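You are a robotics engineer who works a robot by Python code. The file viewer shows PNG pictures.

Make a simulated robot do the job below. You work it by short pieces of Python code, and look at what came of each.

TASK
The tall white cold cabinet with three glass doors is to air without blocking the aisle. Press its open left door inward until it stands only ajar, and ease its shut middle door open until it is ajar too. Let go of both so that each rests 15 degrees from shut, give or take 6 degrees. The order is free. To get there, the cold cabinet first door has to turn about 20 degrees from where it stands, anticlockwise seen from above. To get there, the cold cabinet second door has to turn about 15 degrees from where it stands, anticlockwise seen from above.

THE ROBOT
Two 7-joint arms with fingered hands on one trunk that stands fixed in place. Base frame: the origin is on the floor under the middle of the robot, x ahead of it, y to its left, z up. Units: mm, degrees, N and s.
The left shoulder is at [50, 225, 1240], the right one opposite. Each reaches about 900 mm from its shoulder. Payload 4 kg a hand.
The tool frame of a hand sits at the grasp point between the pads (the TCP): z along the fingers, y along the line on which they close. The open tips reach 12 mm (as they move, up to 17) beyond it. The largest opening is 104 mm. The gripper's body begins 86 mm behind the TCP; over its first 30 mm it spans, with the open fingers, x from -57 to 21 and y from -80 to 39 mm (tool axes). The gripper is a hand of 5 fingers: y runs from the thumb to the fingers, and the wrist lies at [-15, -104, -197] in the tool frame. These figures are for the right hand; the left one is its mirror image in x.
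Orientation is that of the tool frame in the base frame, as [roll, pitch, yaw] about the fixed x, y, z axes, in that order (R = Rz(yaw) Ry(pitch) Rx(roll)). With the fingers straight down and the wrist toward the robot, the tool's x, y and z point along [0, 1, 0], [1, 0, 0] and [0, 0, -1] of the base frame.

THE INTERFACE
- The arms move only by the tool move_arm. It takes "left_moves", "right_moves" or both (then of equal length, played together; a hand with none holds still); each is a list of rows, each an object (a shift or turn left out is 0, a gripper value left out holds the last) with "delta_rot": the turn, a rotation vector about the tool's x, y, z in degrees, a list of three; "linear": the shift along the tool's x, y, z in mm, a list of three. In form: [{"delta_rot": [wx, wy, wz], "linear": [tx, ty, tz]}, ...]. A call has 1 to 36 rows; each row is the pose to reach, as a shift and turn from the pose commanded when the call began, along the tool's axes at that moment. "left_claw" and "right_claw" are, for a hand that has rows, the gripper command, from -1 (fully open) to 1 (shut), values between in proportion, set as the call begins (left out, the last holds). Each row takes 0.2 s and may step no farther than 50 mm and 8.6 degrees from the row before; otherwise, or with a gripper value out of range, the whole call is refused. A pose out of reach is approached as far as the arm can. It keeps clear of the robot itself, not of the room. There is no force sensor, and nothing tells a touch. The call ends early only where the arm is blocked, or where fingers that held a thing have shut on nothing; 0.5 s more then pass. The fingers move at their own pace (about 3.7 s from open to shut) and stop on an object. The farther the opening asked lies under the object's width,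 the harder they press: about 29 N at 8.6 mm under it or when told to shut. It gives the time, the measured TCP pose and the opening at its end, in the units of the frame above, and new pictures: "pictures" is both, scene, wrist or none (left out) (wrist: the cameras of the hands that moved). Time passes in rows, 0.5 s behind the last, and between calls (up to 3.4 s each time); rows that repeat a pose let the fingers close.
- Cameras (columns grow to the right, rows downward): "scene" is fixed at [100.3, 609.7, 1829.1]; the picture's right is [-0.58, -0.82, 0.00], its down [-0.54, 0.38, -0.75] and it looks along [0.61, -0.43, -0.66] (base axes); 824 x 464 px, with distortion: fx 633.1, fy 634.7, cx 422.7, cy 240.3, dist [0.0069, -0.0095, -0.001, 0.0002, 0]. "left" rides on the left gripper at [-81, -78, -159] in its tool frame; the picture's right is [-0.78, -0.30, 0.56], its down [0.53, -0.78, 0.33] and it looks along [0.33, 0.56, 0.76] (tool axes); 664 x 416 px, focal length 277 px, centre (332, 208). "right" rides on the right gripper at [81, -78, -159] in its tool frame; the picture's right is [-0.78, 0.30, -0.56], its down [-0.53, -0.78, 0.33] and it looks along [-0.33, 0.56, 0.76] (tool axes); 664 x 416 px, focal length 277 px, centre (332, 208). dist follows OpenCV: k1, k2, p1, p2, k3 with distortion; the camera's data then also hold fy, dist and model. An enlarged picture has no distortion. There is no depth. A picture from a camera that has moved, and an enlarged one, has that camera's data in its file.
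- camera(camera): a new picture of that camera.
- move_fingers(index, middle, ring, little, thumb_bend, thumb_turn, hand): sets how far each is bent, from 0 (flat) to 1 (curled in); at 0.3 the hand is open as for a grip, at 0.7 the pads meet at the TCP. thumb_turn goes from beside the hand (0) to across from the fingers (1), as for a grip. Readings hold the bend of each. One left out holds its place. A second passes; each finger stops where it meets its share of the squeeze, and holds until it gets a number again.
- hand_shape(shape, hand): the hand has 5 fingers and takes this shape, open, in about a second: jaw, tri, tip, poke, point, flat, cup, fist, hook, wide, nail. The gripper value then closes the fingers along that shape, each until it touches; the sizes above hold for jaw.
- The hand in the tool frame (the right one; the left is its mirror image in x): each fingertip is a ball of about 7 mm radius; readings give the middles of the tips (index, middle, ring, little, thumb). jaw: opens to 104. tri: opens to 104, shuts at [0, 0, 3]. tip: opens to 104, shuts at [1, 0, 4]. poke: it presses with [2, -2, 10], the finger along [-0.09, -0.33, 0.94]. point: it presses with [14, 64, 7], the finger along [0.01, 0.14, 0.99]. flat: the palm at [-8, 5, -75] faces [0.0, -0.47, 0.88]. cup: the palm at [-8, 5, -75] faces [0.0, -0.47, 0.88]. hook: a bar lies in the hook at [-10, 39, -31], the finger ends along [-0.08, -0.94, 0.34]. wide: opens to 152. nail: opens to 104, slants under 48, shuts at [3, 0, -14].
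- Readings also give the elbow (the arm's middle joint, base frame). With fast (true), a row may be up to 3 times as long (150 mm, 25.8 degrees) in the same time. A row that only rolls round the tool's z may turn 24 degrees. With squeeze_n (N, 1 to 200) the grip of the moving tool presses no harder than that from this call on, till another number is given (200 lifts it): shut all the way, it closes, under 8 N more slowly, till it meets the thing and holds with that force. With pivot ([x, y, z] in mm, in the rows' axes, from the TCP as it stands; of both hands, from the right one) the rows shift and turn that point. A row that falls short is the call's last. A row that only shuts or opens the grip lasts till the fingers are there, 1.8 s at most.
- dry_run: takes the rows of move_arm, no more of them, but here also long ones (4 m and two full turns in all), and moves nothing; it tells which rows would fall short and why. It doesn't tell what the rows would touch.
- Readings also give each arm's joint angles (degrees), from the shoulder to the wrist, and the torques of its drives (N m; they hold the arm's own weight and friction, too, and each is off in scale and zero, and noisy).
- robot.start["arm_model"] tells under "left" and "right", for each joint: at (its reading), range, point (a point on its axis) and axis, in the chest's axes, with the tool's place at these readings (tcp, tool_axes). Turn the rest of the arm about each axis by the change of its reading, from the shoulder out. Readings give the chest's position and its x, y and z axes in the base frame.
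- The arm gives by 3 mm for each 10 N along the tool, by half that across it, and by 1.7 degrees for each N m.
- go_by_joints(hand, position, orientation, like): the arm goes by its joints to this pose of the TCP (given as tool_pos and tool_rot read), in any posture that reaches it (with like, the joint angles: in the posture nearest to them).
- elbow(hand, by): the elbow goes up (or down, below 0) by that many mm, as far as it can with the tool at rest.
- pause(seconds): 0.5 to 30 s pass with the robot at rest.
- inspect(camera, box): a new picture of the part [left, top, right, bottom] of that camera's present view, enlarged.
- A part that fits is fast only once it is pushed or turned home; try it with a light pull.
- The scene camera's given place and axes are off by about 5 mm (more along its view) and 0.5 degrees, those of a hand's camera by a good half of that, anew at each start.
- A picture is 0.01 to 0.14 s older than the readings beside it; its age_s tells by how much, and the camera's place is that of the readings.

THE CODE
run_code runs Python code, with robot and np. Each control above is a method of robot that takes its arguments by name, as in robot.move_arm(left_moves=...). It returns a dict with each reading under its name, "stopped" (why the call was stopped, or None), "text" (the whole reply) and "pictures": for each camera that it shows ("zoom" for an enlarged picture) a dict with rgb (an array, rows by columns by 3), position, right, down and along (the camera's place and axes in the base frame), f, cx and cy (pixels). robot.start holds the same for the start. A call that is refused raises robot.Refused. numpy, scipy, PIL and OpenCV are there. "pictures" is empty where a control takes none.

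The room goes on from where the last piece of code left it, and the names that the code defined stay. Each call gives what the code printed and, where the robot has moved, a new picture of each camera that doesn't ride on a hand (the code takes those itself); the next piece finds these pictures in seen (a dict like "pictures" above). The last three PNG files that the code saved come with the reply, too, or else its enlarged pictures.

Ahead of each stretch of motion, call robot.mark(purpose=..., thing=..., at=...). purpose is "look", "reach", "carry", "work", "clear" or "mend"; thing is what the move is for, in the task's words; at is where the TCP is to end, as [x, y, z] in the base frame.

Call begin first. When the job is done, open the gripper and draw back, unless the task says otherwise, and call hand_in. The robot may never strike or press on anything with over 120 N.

Request:
begin()

```text
The code runs in /workdir/runs/start0.
time_s: 0.0
left_tool_pos: [335.1, 359.7, 1264.6]
left_tool_rot: [-179.9, -0.1, 110.8]
left_width: 103.7
left_shape: jaw
left_bend: [0.3, 0.3, 0.3, 0.3, 0.3, 0.97]
left_fingertips: [[-6.0, 58.4, 2.6], [11.0, 58.3, 4.7], [28.5, 59.9, 0.4], [42.1, 57.2, -19.3], [-0.3, -59.3, 1.7]]
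left_joint angles: [31.0, 112.6, 10.1, 133.1, 101.5, -87.3, 61.9]
left_joint torques: [3.43, 9.94, 5.95, -4.09, -0.49, 0.46, -0.07]
left_elbow: [-4.3, 546.3, 1367.6]
right_tool_pos: [605.2, 0.4, 1219.4]
right_tool_rot: [-179.9, 0.0, 110.8]
right_width: 103.7
right_shape: jaw
right_bend: [0.3, 0.3, 0.3, 0.3, 0.3, 0.97]
right_fingertips: [[6.7, 56.6, 2.5], [-10.6, 58.4, 4.1], [-27.0, 58.8, 0.3], [-42.7, 56.7, -19.6], [0.4, -59.6, 2.6]]
right_joint angles: [88.5, 15.9, -57.5, 86.0, 59.3, -94.5, 39.0]
right_joint torques: [13.85, 1.26, 8.69, 0.77, -0.79, 0.59, -0.09]
right_elbow: [390.2, -302.4, 1241.5]
chest position: [0.5, -0.1, 1240.1]
chest axes: [[1.0, 0.0, 0.0], [0.0, 1.0, 0.0], [0.0, 0.0, 1.0]]
at 0 s; pictures: scene
```

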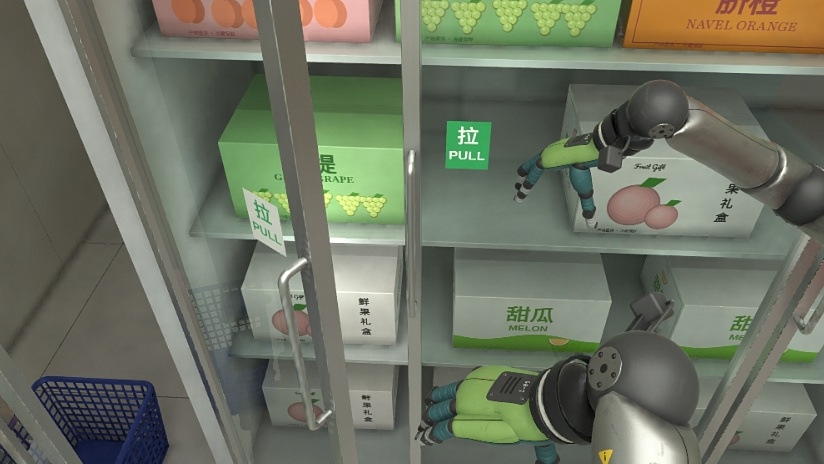

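```python
from PIL import Image
import json
print(robot.start.keys())
print(json.dumps(robot.start['arm_model'], default=lambda o: np.array(o).tolist()))
P0={}
for c in ['scene','left','right']:
    r=robot.camera(camera=c)
    p=r['pictures'][c]; P0[c]=p
    print(c,{k:v for k,v in p.items() if k!='rgb'})
    im=Image.fromarray(p['rgb']); im.resize((im.width*2,im.height*2),Image.LANCZOS).save(f'{c}0.png')
```

```text
dict_keys(['stopped', 'text', 'time_s', 'left_tool_pos', 'left_tool_rot', 'left_width', 'left_shape', 'left_bend', 'left_fingertips', 'left_joint angles', 'left_joint torques', 'left_elbow', 'right_tool_pos', 'right_tool_rot', 'right_width', 'right_shape', 'right_bend', 'right_fingertips', 'right_joint angles', 'right_joint torques', 'right_elbow', 'chest position', 'chest axes', 'pictures', 'arm_model'])
{"left": {"at": [31.0, 112.59, 10.08, 133.1, 101.49, -87.32, 61.86], "range": [[-66.0, 170.0], [-23.0, 147.0], [-147.0, 147.0], [2.0, 144.0], [-164.0, 164.0], [-115.0, 115.0], [-172.0, 172.0]], "point": [[50.0, 155.0, 0.0], [50.0, 225.0, 0.0], [29.2, 321.9, 34.6], [-4.0, 546.8, 128.1], [76.4, 487.6, 167.8], [231.4, 335.0, 223.1], [262.4, 346.7, 179.2]], "axis": [[0.0, -1.0, 0.0], [0.8572, 0.0, 0.515], [0.1978, -0.9233, -0.3292], [0.6182, 0.3782, -0.6891], [-0.6906, 0.6799, -0.2464], [-0.491, -0.6909, -0.5306], [-0.5627, -0.2134, 0.7986]], "slides": [false, false, false, false, false, false, false], "tcp": [334.4, 358.0, 25.8], "tool_axes": [[-0.3549, 0.9349, -0.0002], [0.9349, 0.3549, 0.0], [0.0001, -0.0001, -1.0]]}, "right": {"at": [88.49, 15.92, -57.45, 85.99, 59.28, -94.48, 39.01], "range": [[-66.0, 170.0], [-23.0, 147.0], [-147.0, 147.0], [2.0, 144.0], [-164.0, 164.0], [-115.0, 115.0], [-172.0, 172.0]], "point": [[50.0, -155.0, 0.0], [50.0, -225.0, 0.0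], [150.9, -253.8, -2.7], [391.4, -304.8, 1.8], [443.1, -228.0, 56.4], [513.1, -50.9, 175.0], [544.1, -39.1, 131.1]], "axis": [[0.0, -1.0, 0.0], [-0.0263, 0.0, -0.9997], [0.9613, -0.2742, -0.0253], [-0.1253, -0.5174, 0.8465], [0.3118, 0.7895, 0.5287], [0.7456, -0.5482, 0.3788], [0.5627, 0.2135, -0.7986]], "slides": [false, false, false, false, false, false, false], "tcp": [605.5, 0.2, -22.2], "tool_axes": [[-0.3548, 0.935, 0.0], [0.935, 0.3548, 0.0], [0.0, 0.0, -1.0]]}}
scene {'position': array([ 100.3,  609.7, 1829.1]), 'right': array([-0.5792, -0.8152,  0.    ]), 'down': array([-0.5413,  0.3846, -0.7477]), 'along': array([ 0.6095, -0.4331, -0.664 ]), 'f': 633.1, 'cx': 422.7, 'cy': 240.3, 'fy': 634.7, 'dist': array([ 0.0069, -0.0095, -0.001 ,  0.0002,  0.    ]), 'model': 'radial', 'age_s': 0.089}
left {'position': array([ 290.4,  256.1, 1426.1]), 'right': array([-0.0021, -0.831 , -0.5562]), 'down': array([-0.9164,  0.2242, -0.3315]), 'along': array([ 0.4001,  0.509 , -0.7621]), 'f': 276.8, 'cx': 332.0, 'cy': 208.0, 'age_s': 0.031}
right {'position': array([ 502.9,   48.4, 1376.1]), 'right': array([ 0.5521, -0.6212,  0.5562]), 'down': array([-0.537 , -0.7752, -0.3326]), 'along': array([ 0.6377, -0.1151, -0.7616]), 'f': 276.8, 'cx': 332.0, 'cy': 208.0, 'age_s': 0.025}
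at 0 s; pictures: scene0.png, left0.png, right0.png
```

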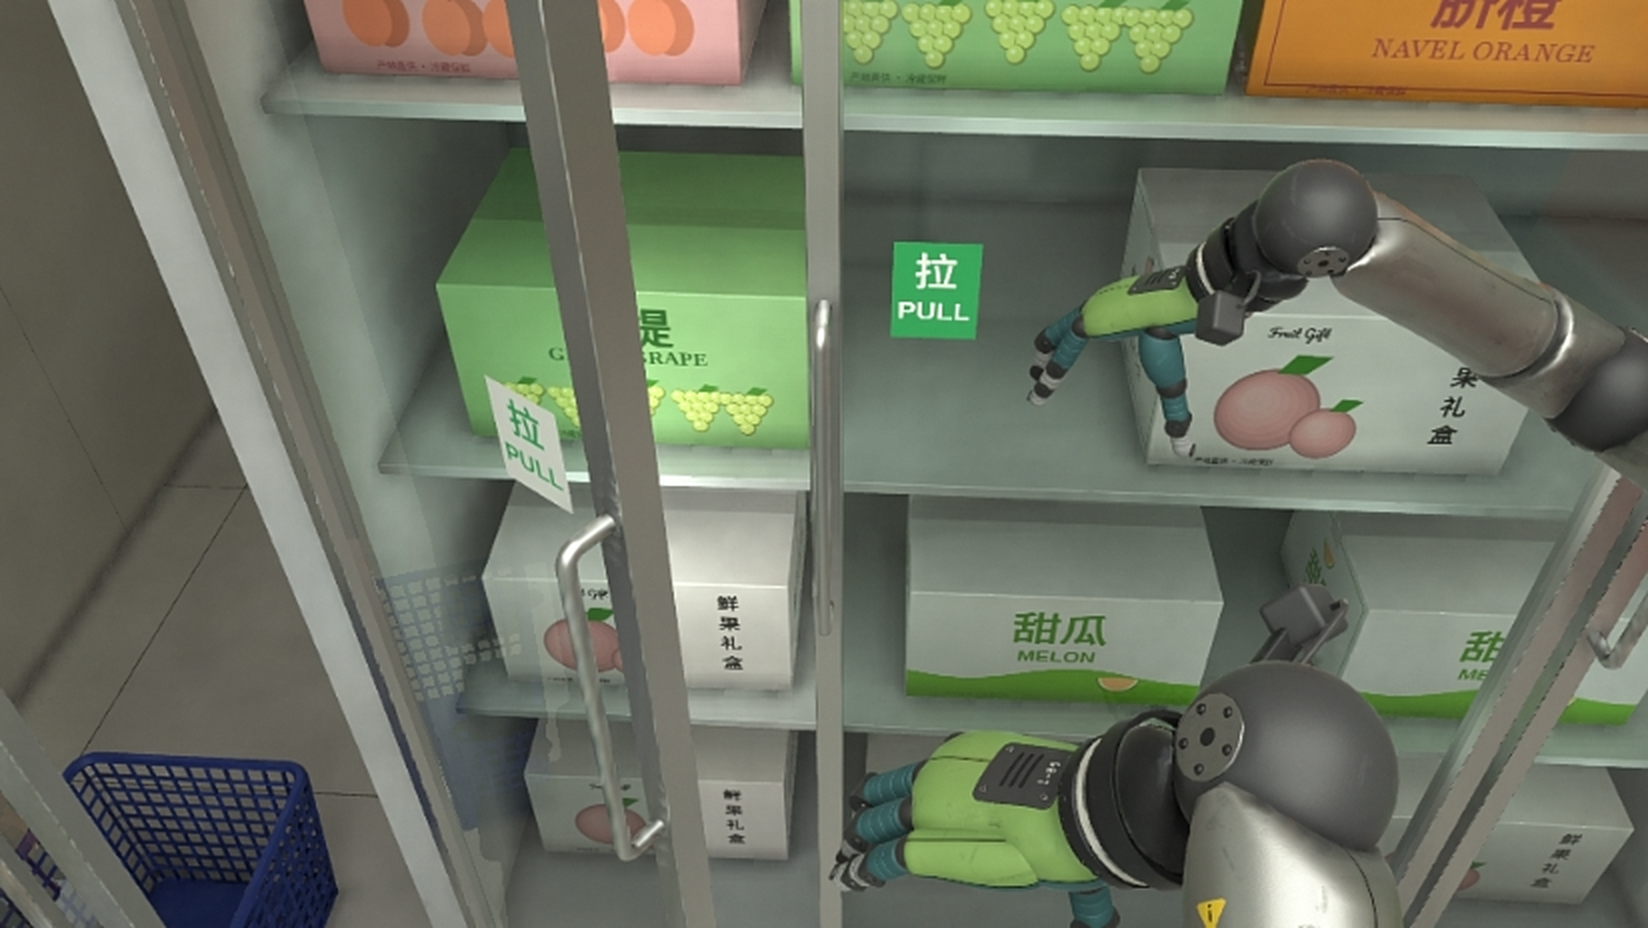

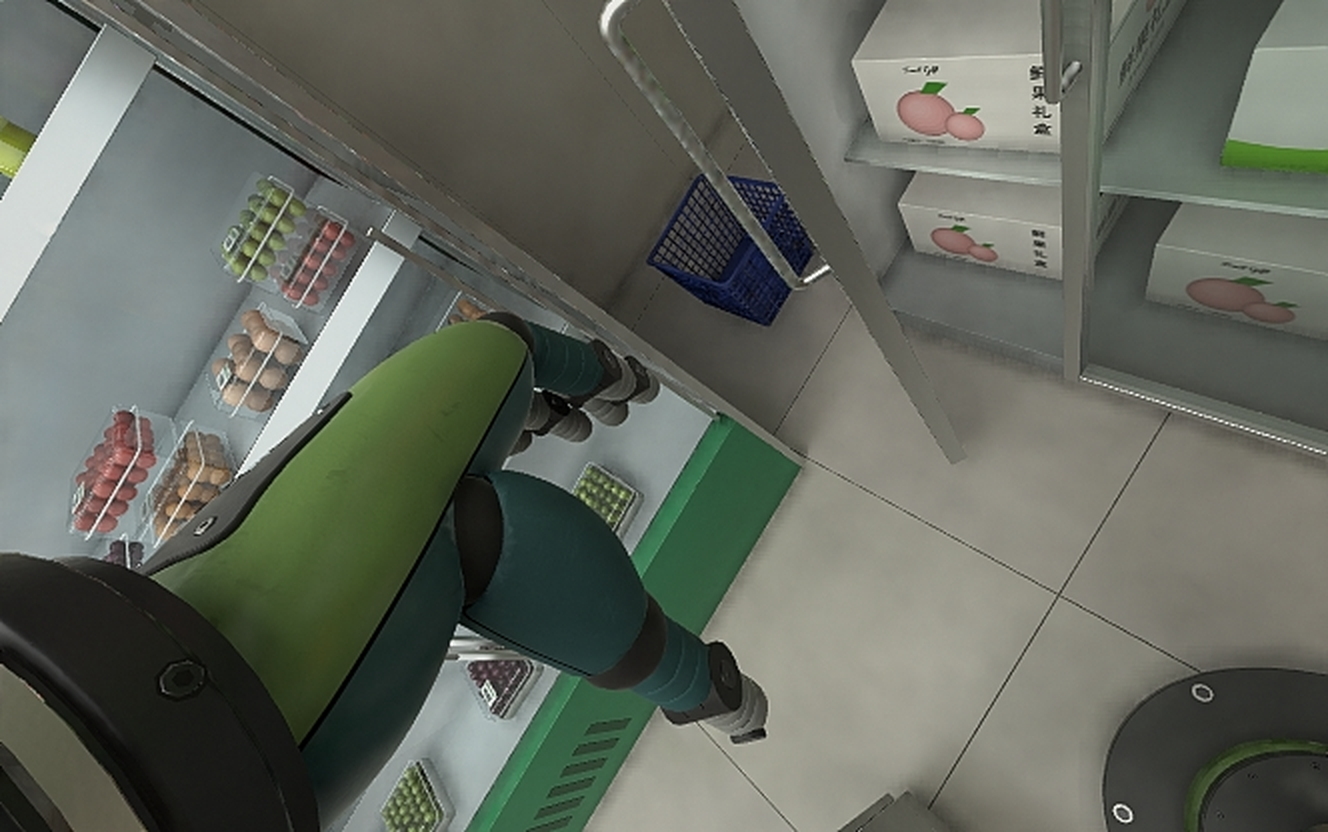

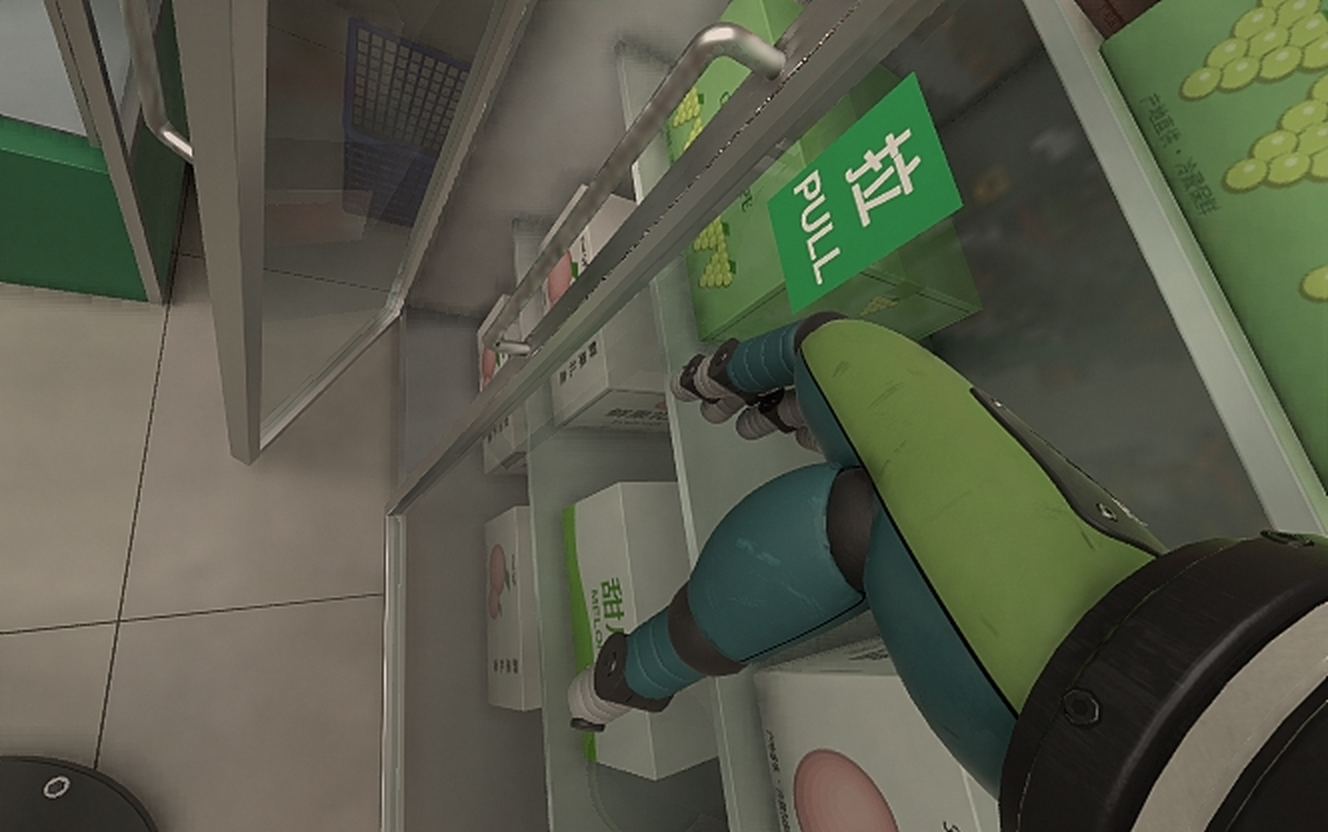

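```python
import cv2
def ray(p,u,v):
    fx=p['f']; fy=p.get('fy',fx)
    if 'dist' in p and p['dist'] is not None:
        K=np.array([[fx,0,p['cx']],[0,fy,p['cy']],[0,0,1]])
        x,y=cv2.undistortPoints(np.array([[[u,v]]],float),K,np.array(p['dist'],float))[0,0]
    else:
        x=(u-p['cx'])/fx; y=(v-p['cy'])/fy
    d=np.array(p['right'])*x+np.array(p['down'])*y+np.array(p['along'])
    return np.array(p['position'],float), d/np.linalg.norm(d)
def proj(p,X):
    X=np.atleast_2d(np.array(X,float))-p['position']
    z=X@p['along']; x=X@p['right']/z; y=X@p['down']/z
    if 'dist' in p and p['dist'] is not None:
        k1,k2,p1,p2,k3=p['dist']; r2=x*x+y*y; s=1+k1*r2+k2*r2*r2+k3*r2**3
        x,y=x*s+2*p1*x*y+p2*(r2+2*x*x), y*s+p1*(r2+2*y*y)+2*p2*x*y
    return np.stack([x*p['f']+p['cx'], y*p.get('fy',p['f'])+p['cy']],1)
def tri(rays):
    A=np.zeros((3,3));b=np.zeros(3)
    for o,d in rays:
        M=np.eye(3)-np.outer(d,d);A+=M;b+=M@o
    X=np.linalg.solve(A,b)
    return X.round(1),[round(float(np.linalg.norm(np.cross(X-o,d))),1) for o,d in rays]
def onz(r,z):
    o,d=r; return (o+d*(z-o[2])/d[2]).round(1)
def R2(c,u,v): return ray(P0[c],u/2-0.25,v/2-0.25)
print('L handle bottom attach',tri([R2('scene',660,830),R2('left',828,270),R2('right',192,158)]))
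print('L handle bottom corner',tri([R2('scene',626,855),R2('left',797,286),R2('right',155,122)]))
print('M handle top corner',tri([R2('scene',823,315),R2('right',712,35)]))
print('M handle bottom corner',tri([R2('scene',825,630),R2('right',490,343),R2('left',1052,97)]))
print('M handle bottom attach',tri([R2('right',528,349),R2('left',1077,67)]))
print('L door bottom corner',tri([R2('right',248,464),R2('left',966,458)]))
print('L door bottom corner out',tri([R2('right',232,456),R2('left',952,464)]))
print('M door bottom corner',tri([R2('right',386,515),R2('left',1079,380)]))
print('sticker',tri([R2('scene',894,242),R2('right',914,72)]),tri([R2('scene',983,244),R2('right',962,206)]),tri([R2('scene',976,339),R2('right',795,316)]),tri([R2('scene',891,337),R2('right',768,205)]))
print('floor cross',tri([R2('right',118,621),R2('left',1059,595)]))
for i,(c,b) in enumerate([('scene',[230,170,430,450]),('scene',[370,110,520,330]),('right',[60,0,260,280])]):
    z=robot.inspect(camera=c,box=b)['pictures']['zoom']; print({k:v for k,v in z.items() if k!='rgb'},z['rgb'].shape)
    Image.fromarray(z['rgb']).save(f'z{i}.png'); P0[f'z{i}']=z
```

```text
L handle bottom attach (array([685.2, 386.1, 904.2]), [4.4, 5.0, 1.3])
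L handle bottom corner (array([681. , 421.9, 903.3]), [3.7, 3.1, 1.2])
M handle top corner (array([ 787.7,  143. , 1254.7]), [9.0, 9.0])
M handle bottom corner (array([787.1, 147. , 905.1]), [3.4, 2.2, 4.8])
M handle bottom attach (array([812.6, 121.1, 908.4]), [0.7, 0.7])
L door bottom corner (array([685. , 343.8, 125.2]), [0.5, 0.5])
L door bottom corner out (array([675.9, 372. , 124.9]), [0.9, 0.9])
M door bottom corner (array([798. , 114.7, 147.1]), [0.2, 0.2])
sticker (array([ 794.2,   69.6, 1303. ]), [0.6, 0.6]) (array([ 750. ,   14.9, 1303.1]), [0.0, 0.0]) (array([ 750. ,   14.1, 1212.5]), [0.7, 0.7]) (array([ 795.8,   68.8, 1210.8]), [0.9, 0.9])
floor cross (array([403.9, 244.8,  41.9]), [0.9, 0.9])
{'position': array([ 100.3,  609.7, 1829.1]), 'right': array([-0.5792, -0.8152,  0.    ]), 'down': array([-0.5413,  0.3846, -0.7477]), 'along': array([ 0.6095, -0.4331, -0.664 ]), 'f': 1042.4, 'cx': 564.5, 'cy': 115.3, 'age_s': 0.089} (460, 824, 3)
{'position': array([ 100.3,  609.7, 1829.1]), 'right': array([-0.5792, -0.8152,  0.    ]), 'down': array([-0.5413,  0.3846, -0.7477]), 'along': array([ 0.6095, -0.4331, -0.664 ]), 'f': 1327.4, 'cx': 365.1, 'cy': 272.1, 'age_s': 0.089} (460, 824, 3)
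{'position': array([ 502.9,   48.4, 1376.1]), 'right': array([ 0.5521, -0.6212,  0.5562]), 'down': array([-0.537 , -0.7752, -0.3326]), 'along': array([ 0.6377, -0.1151, -0.7616]), 'f': 411.2, 'cx': 493.3, 'cy': 309.0, 'age_s': 0.025} (416, 664, 3)
at 0 s; pictures: z0.png, z1.png, z2.png
```

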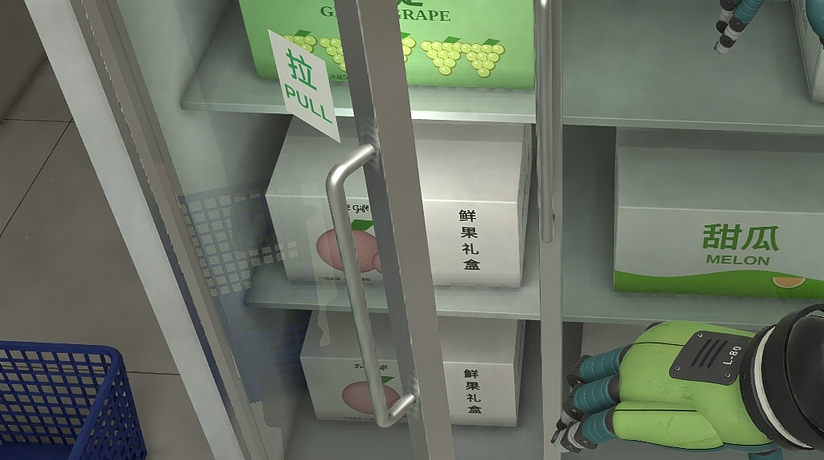

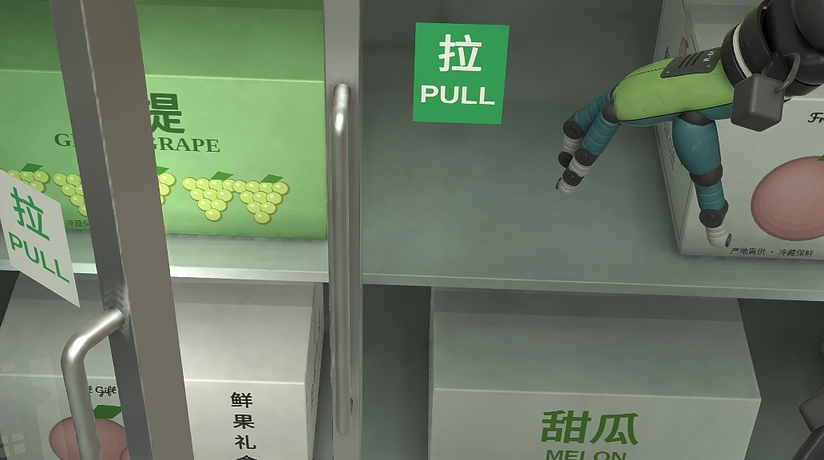

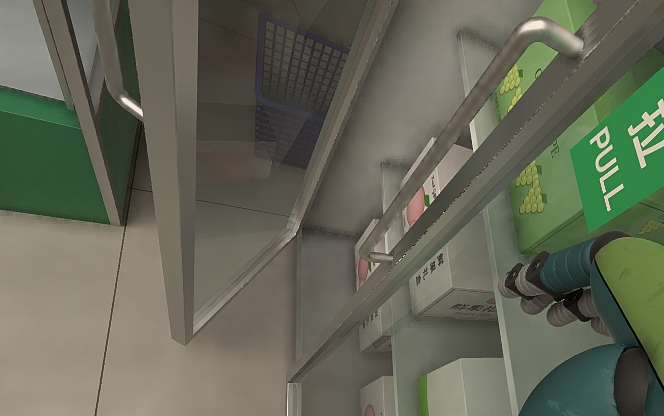

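```python
def zoom(c,b,name,scale=2):
    z=robot.inspect(camera=c,box=b)['pictures']['zoom']
    im=Image.fromarray(z['rgb']); im.resize((im.width*scale,im.height*scale),Image.LANCZOS).save(name+'.png'); P0[name]=z
    return z
zoom('right',[90,120,250,280],'a')
zoom('scene',[660,220,824,464],'b')
zoom('scene',[0,0,260,200],'c')
```

```text
at 0 s; pictures: a.png, b.png, c.png
```

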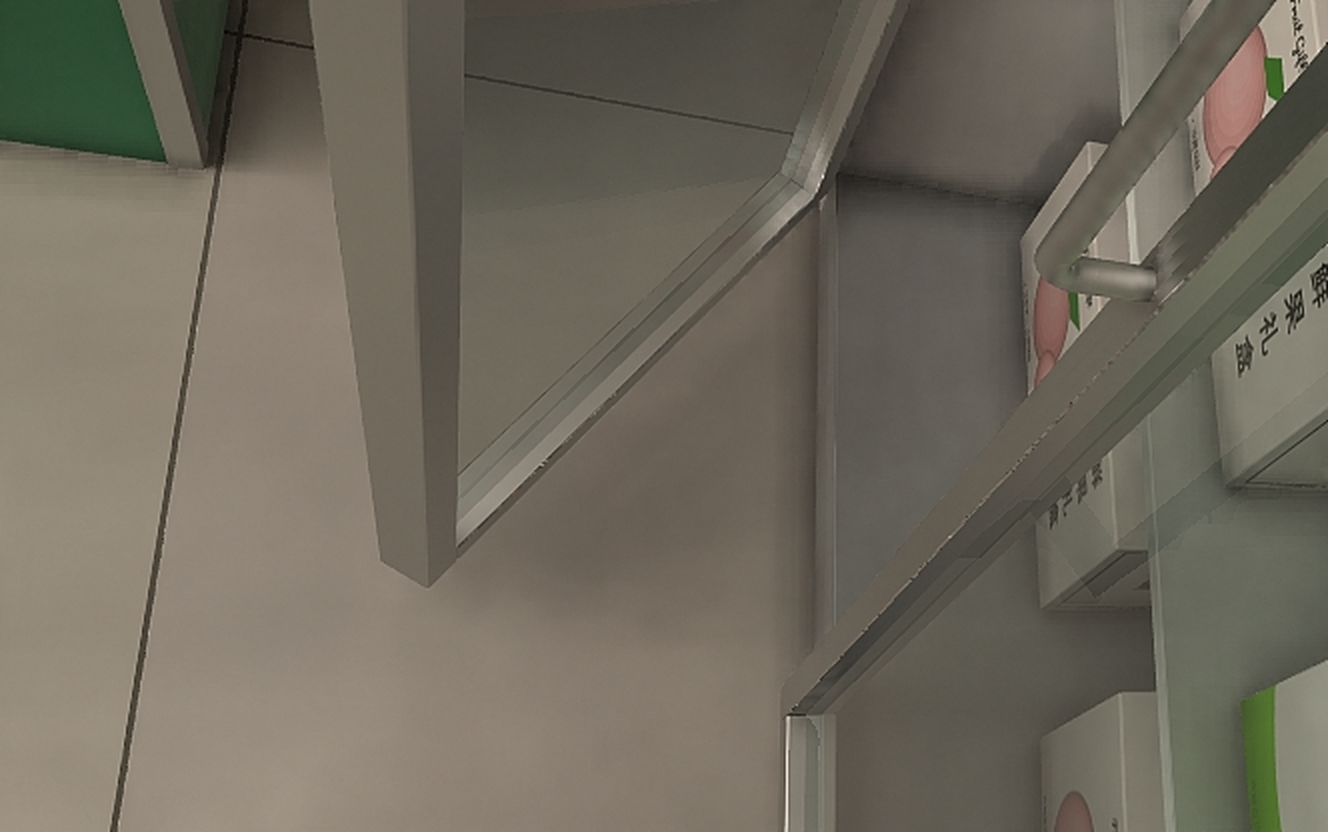

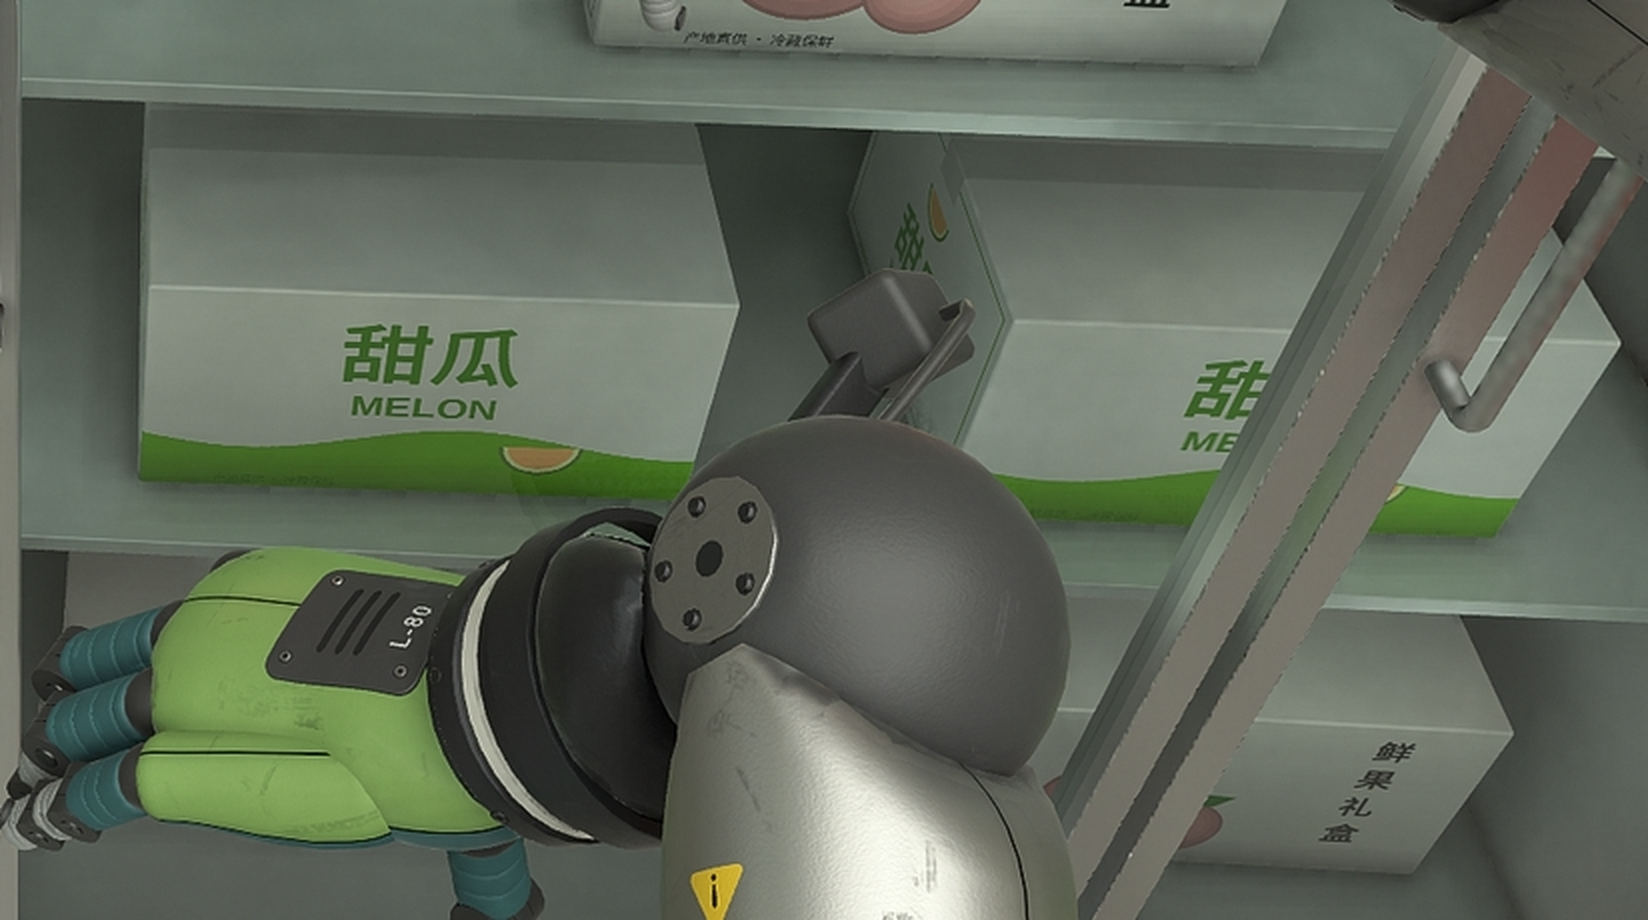

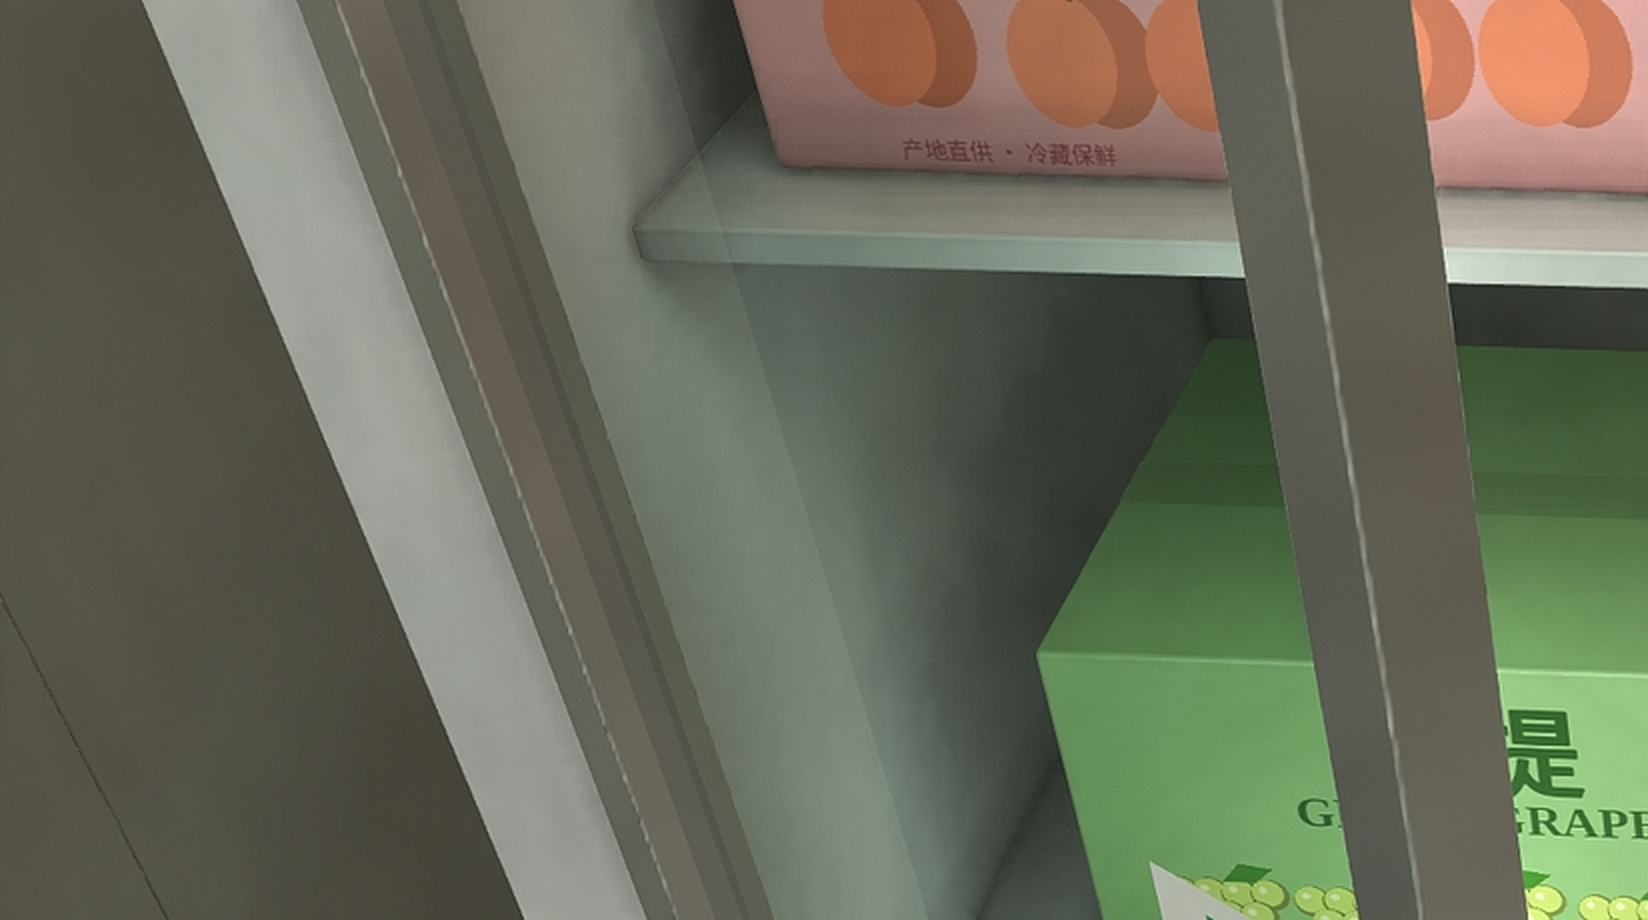

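```python
zoom('left',[400,0,664,165],'d')
zoom('left',[400,150,664,315],'e')
zoom('right',[230,0,494,190],'f')
```

```text
at 0 s; pictures: d.png, e.png, f.png
```

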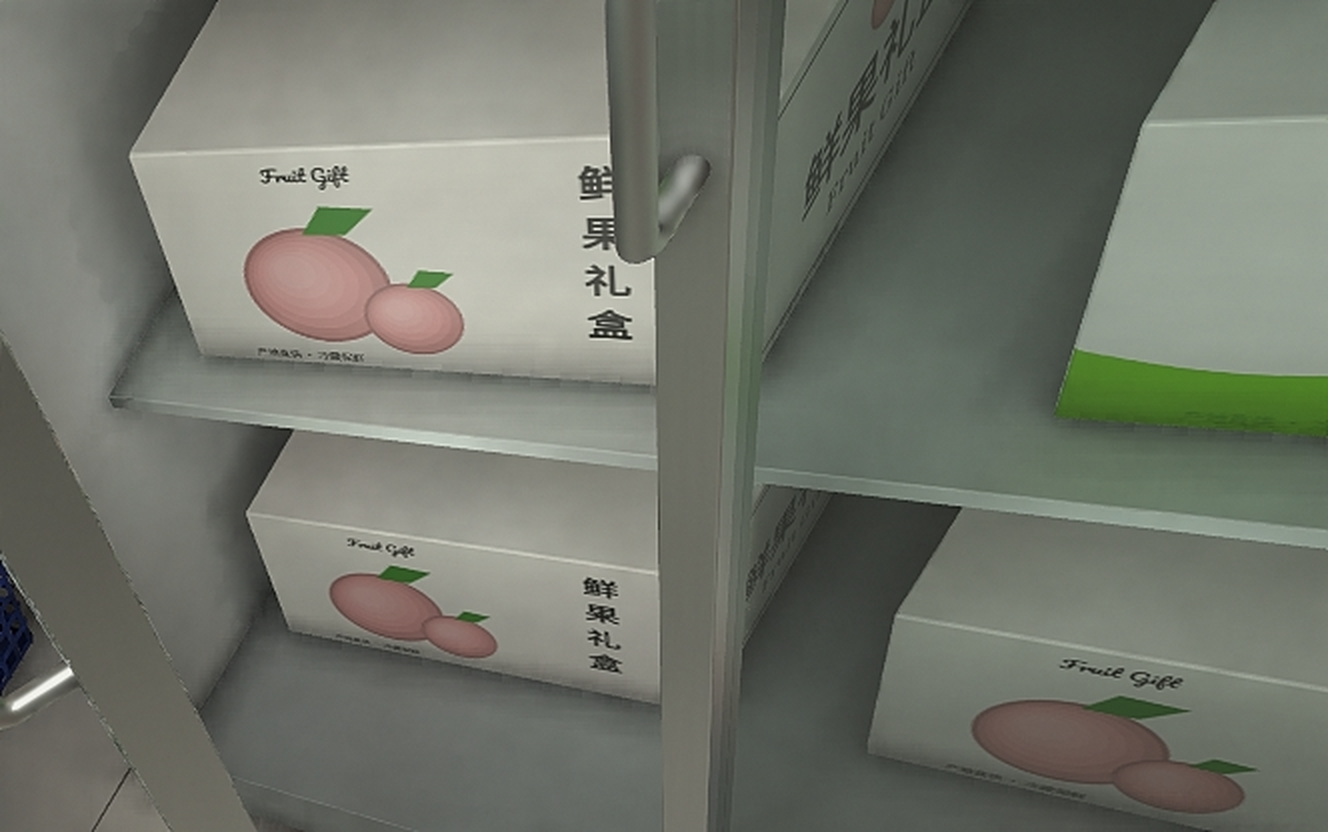

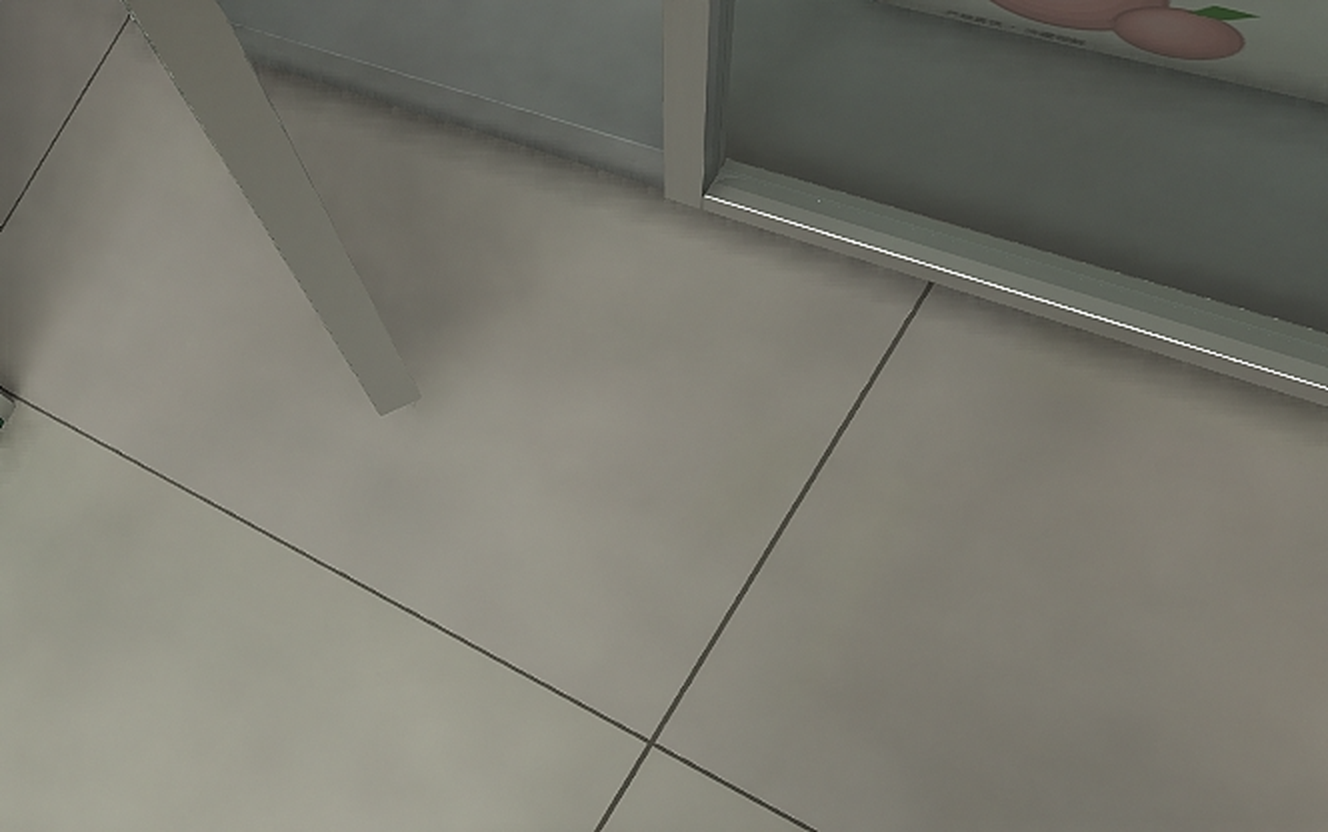

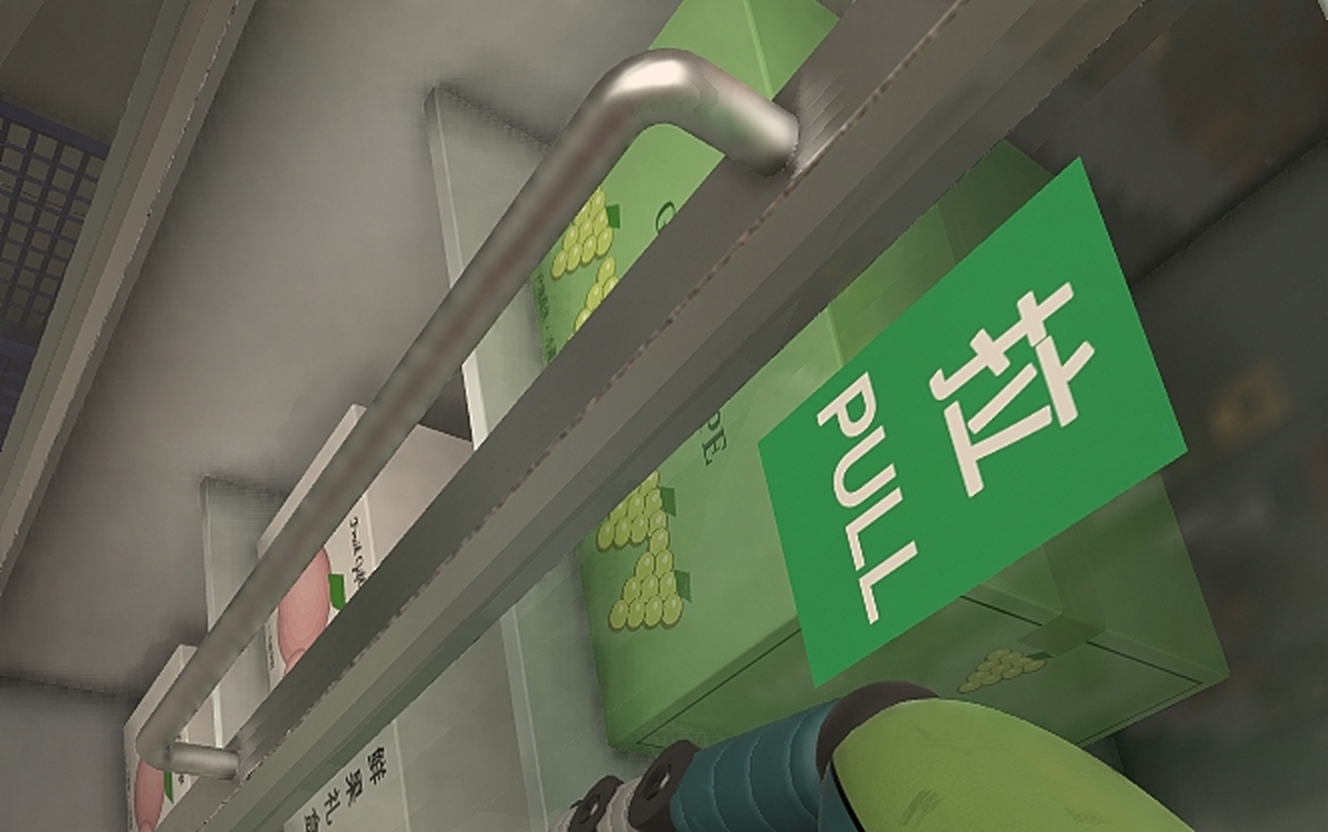

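```python
zoom('scene',[230,170,430,300],'g')
zoom('scene',[250,300,450,440],'h')
zoom('left',[230,0,470,160],'i')
```

```text
at 0 s; pictures: g.png, h.png, i.png
```

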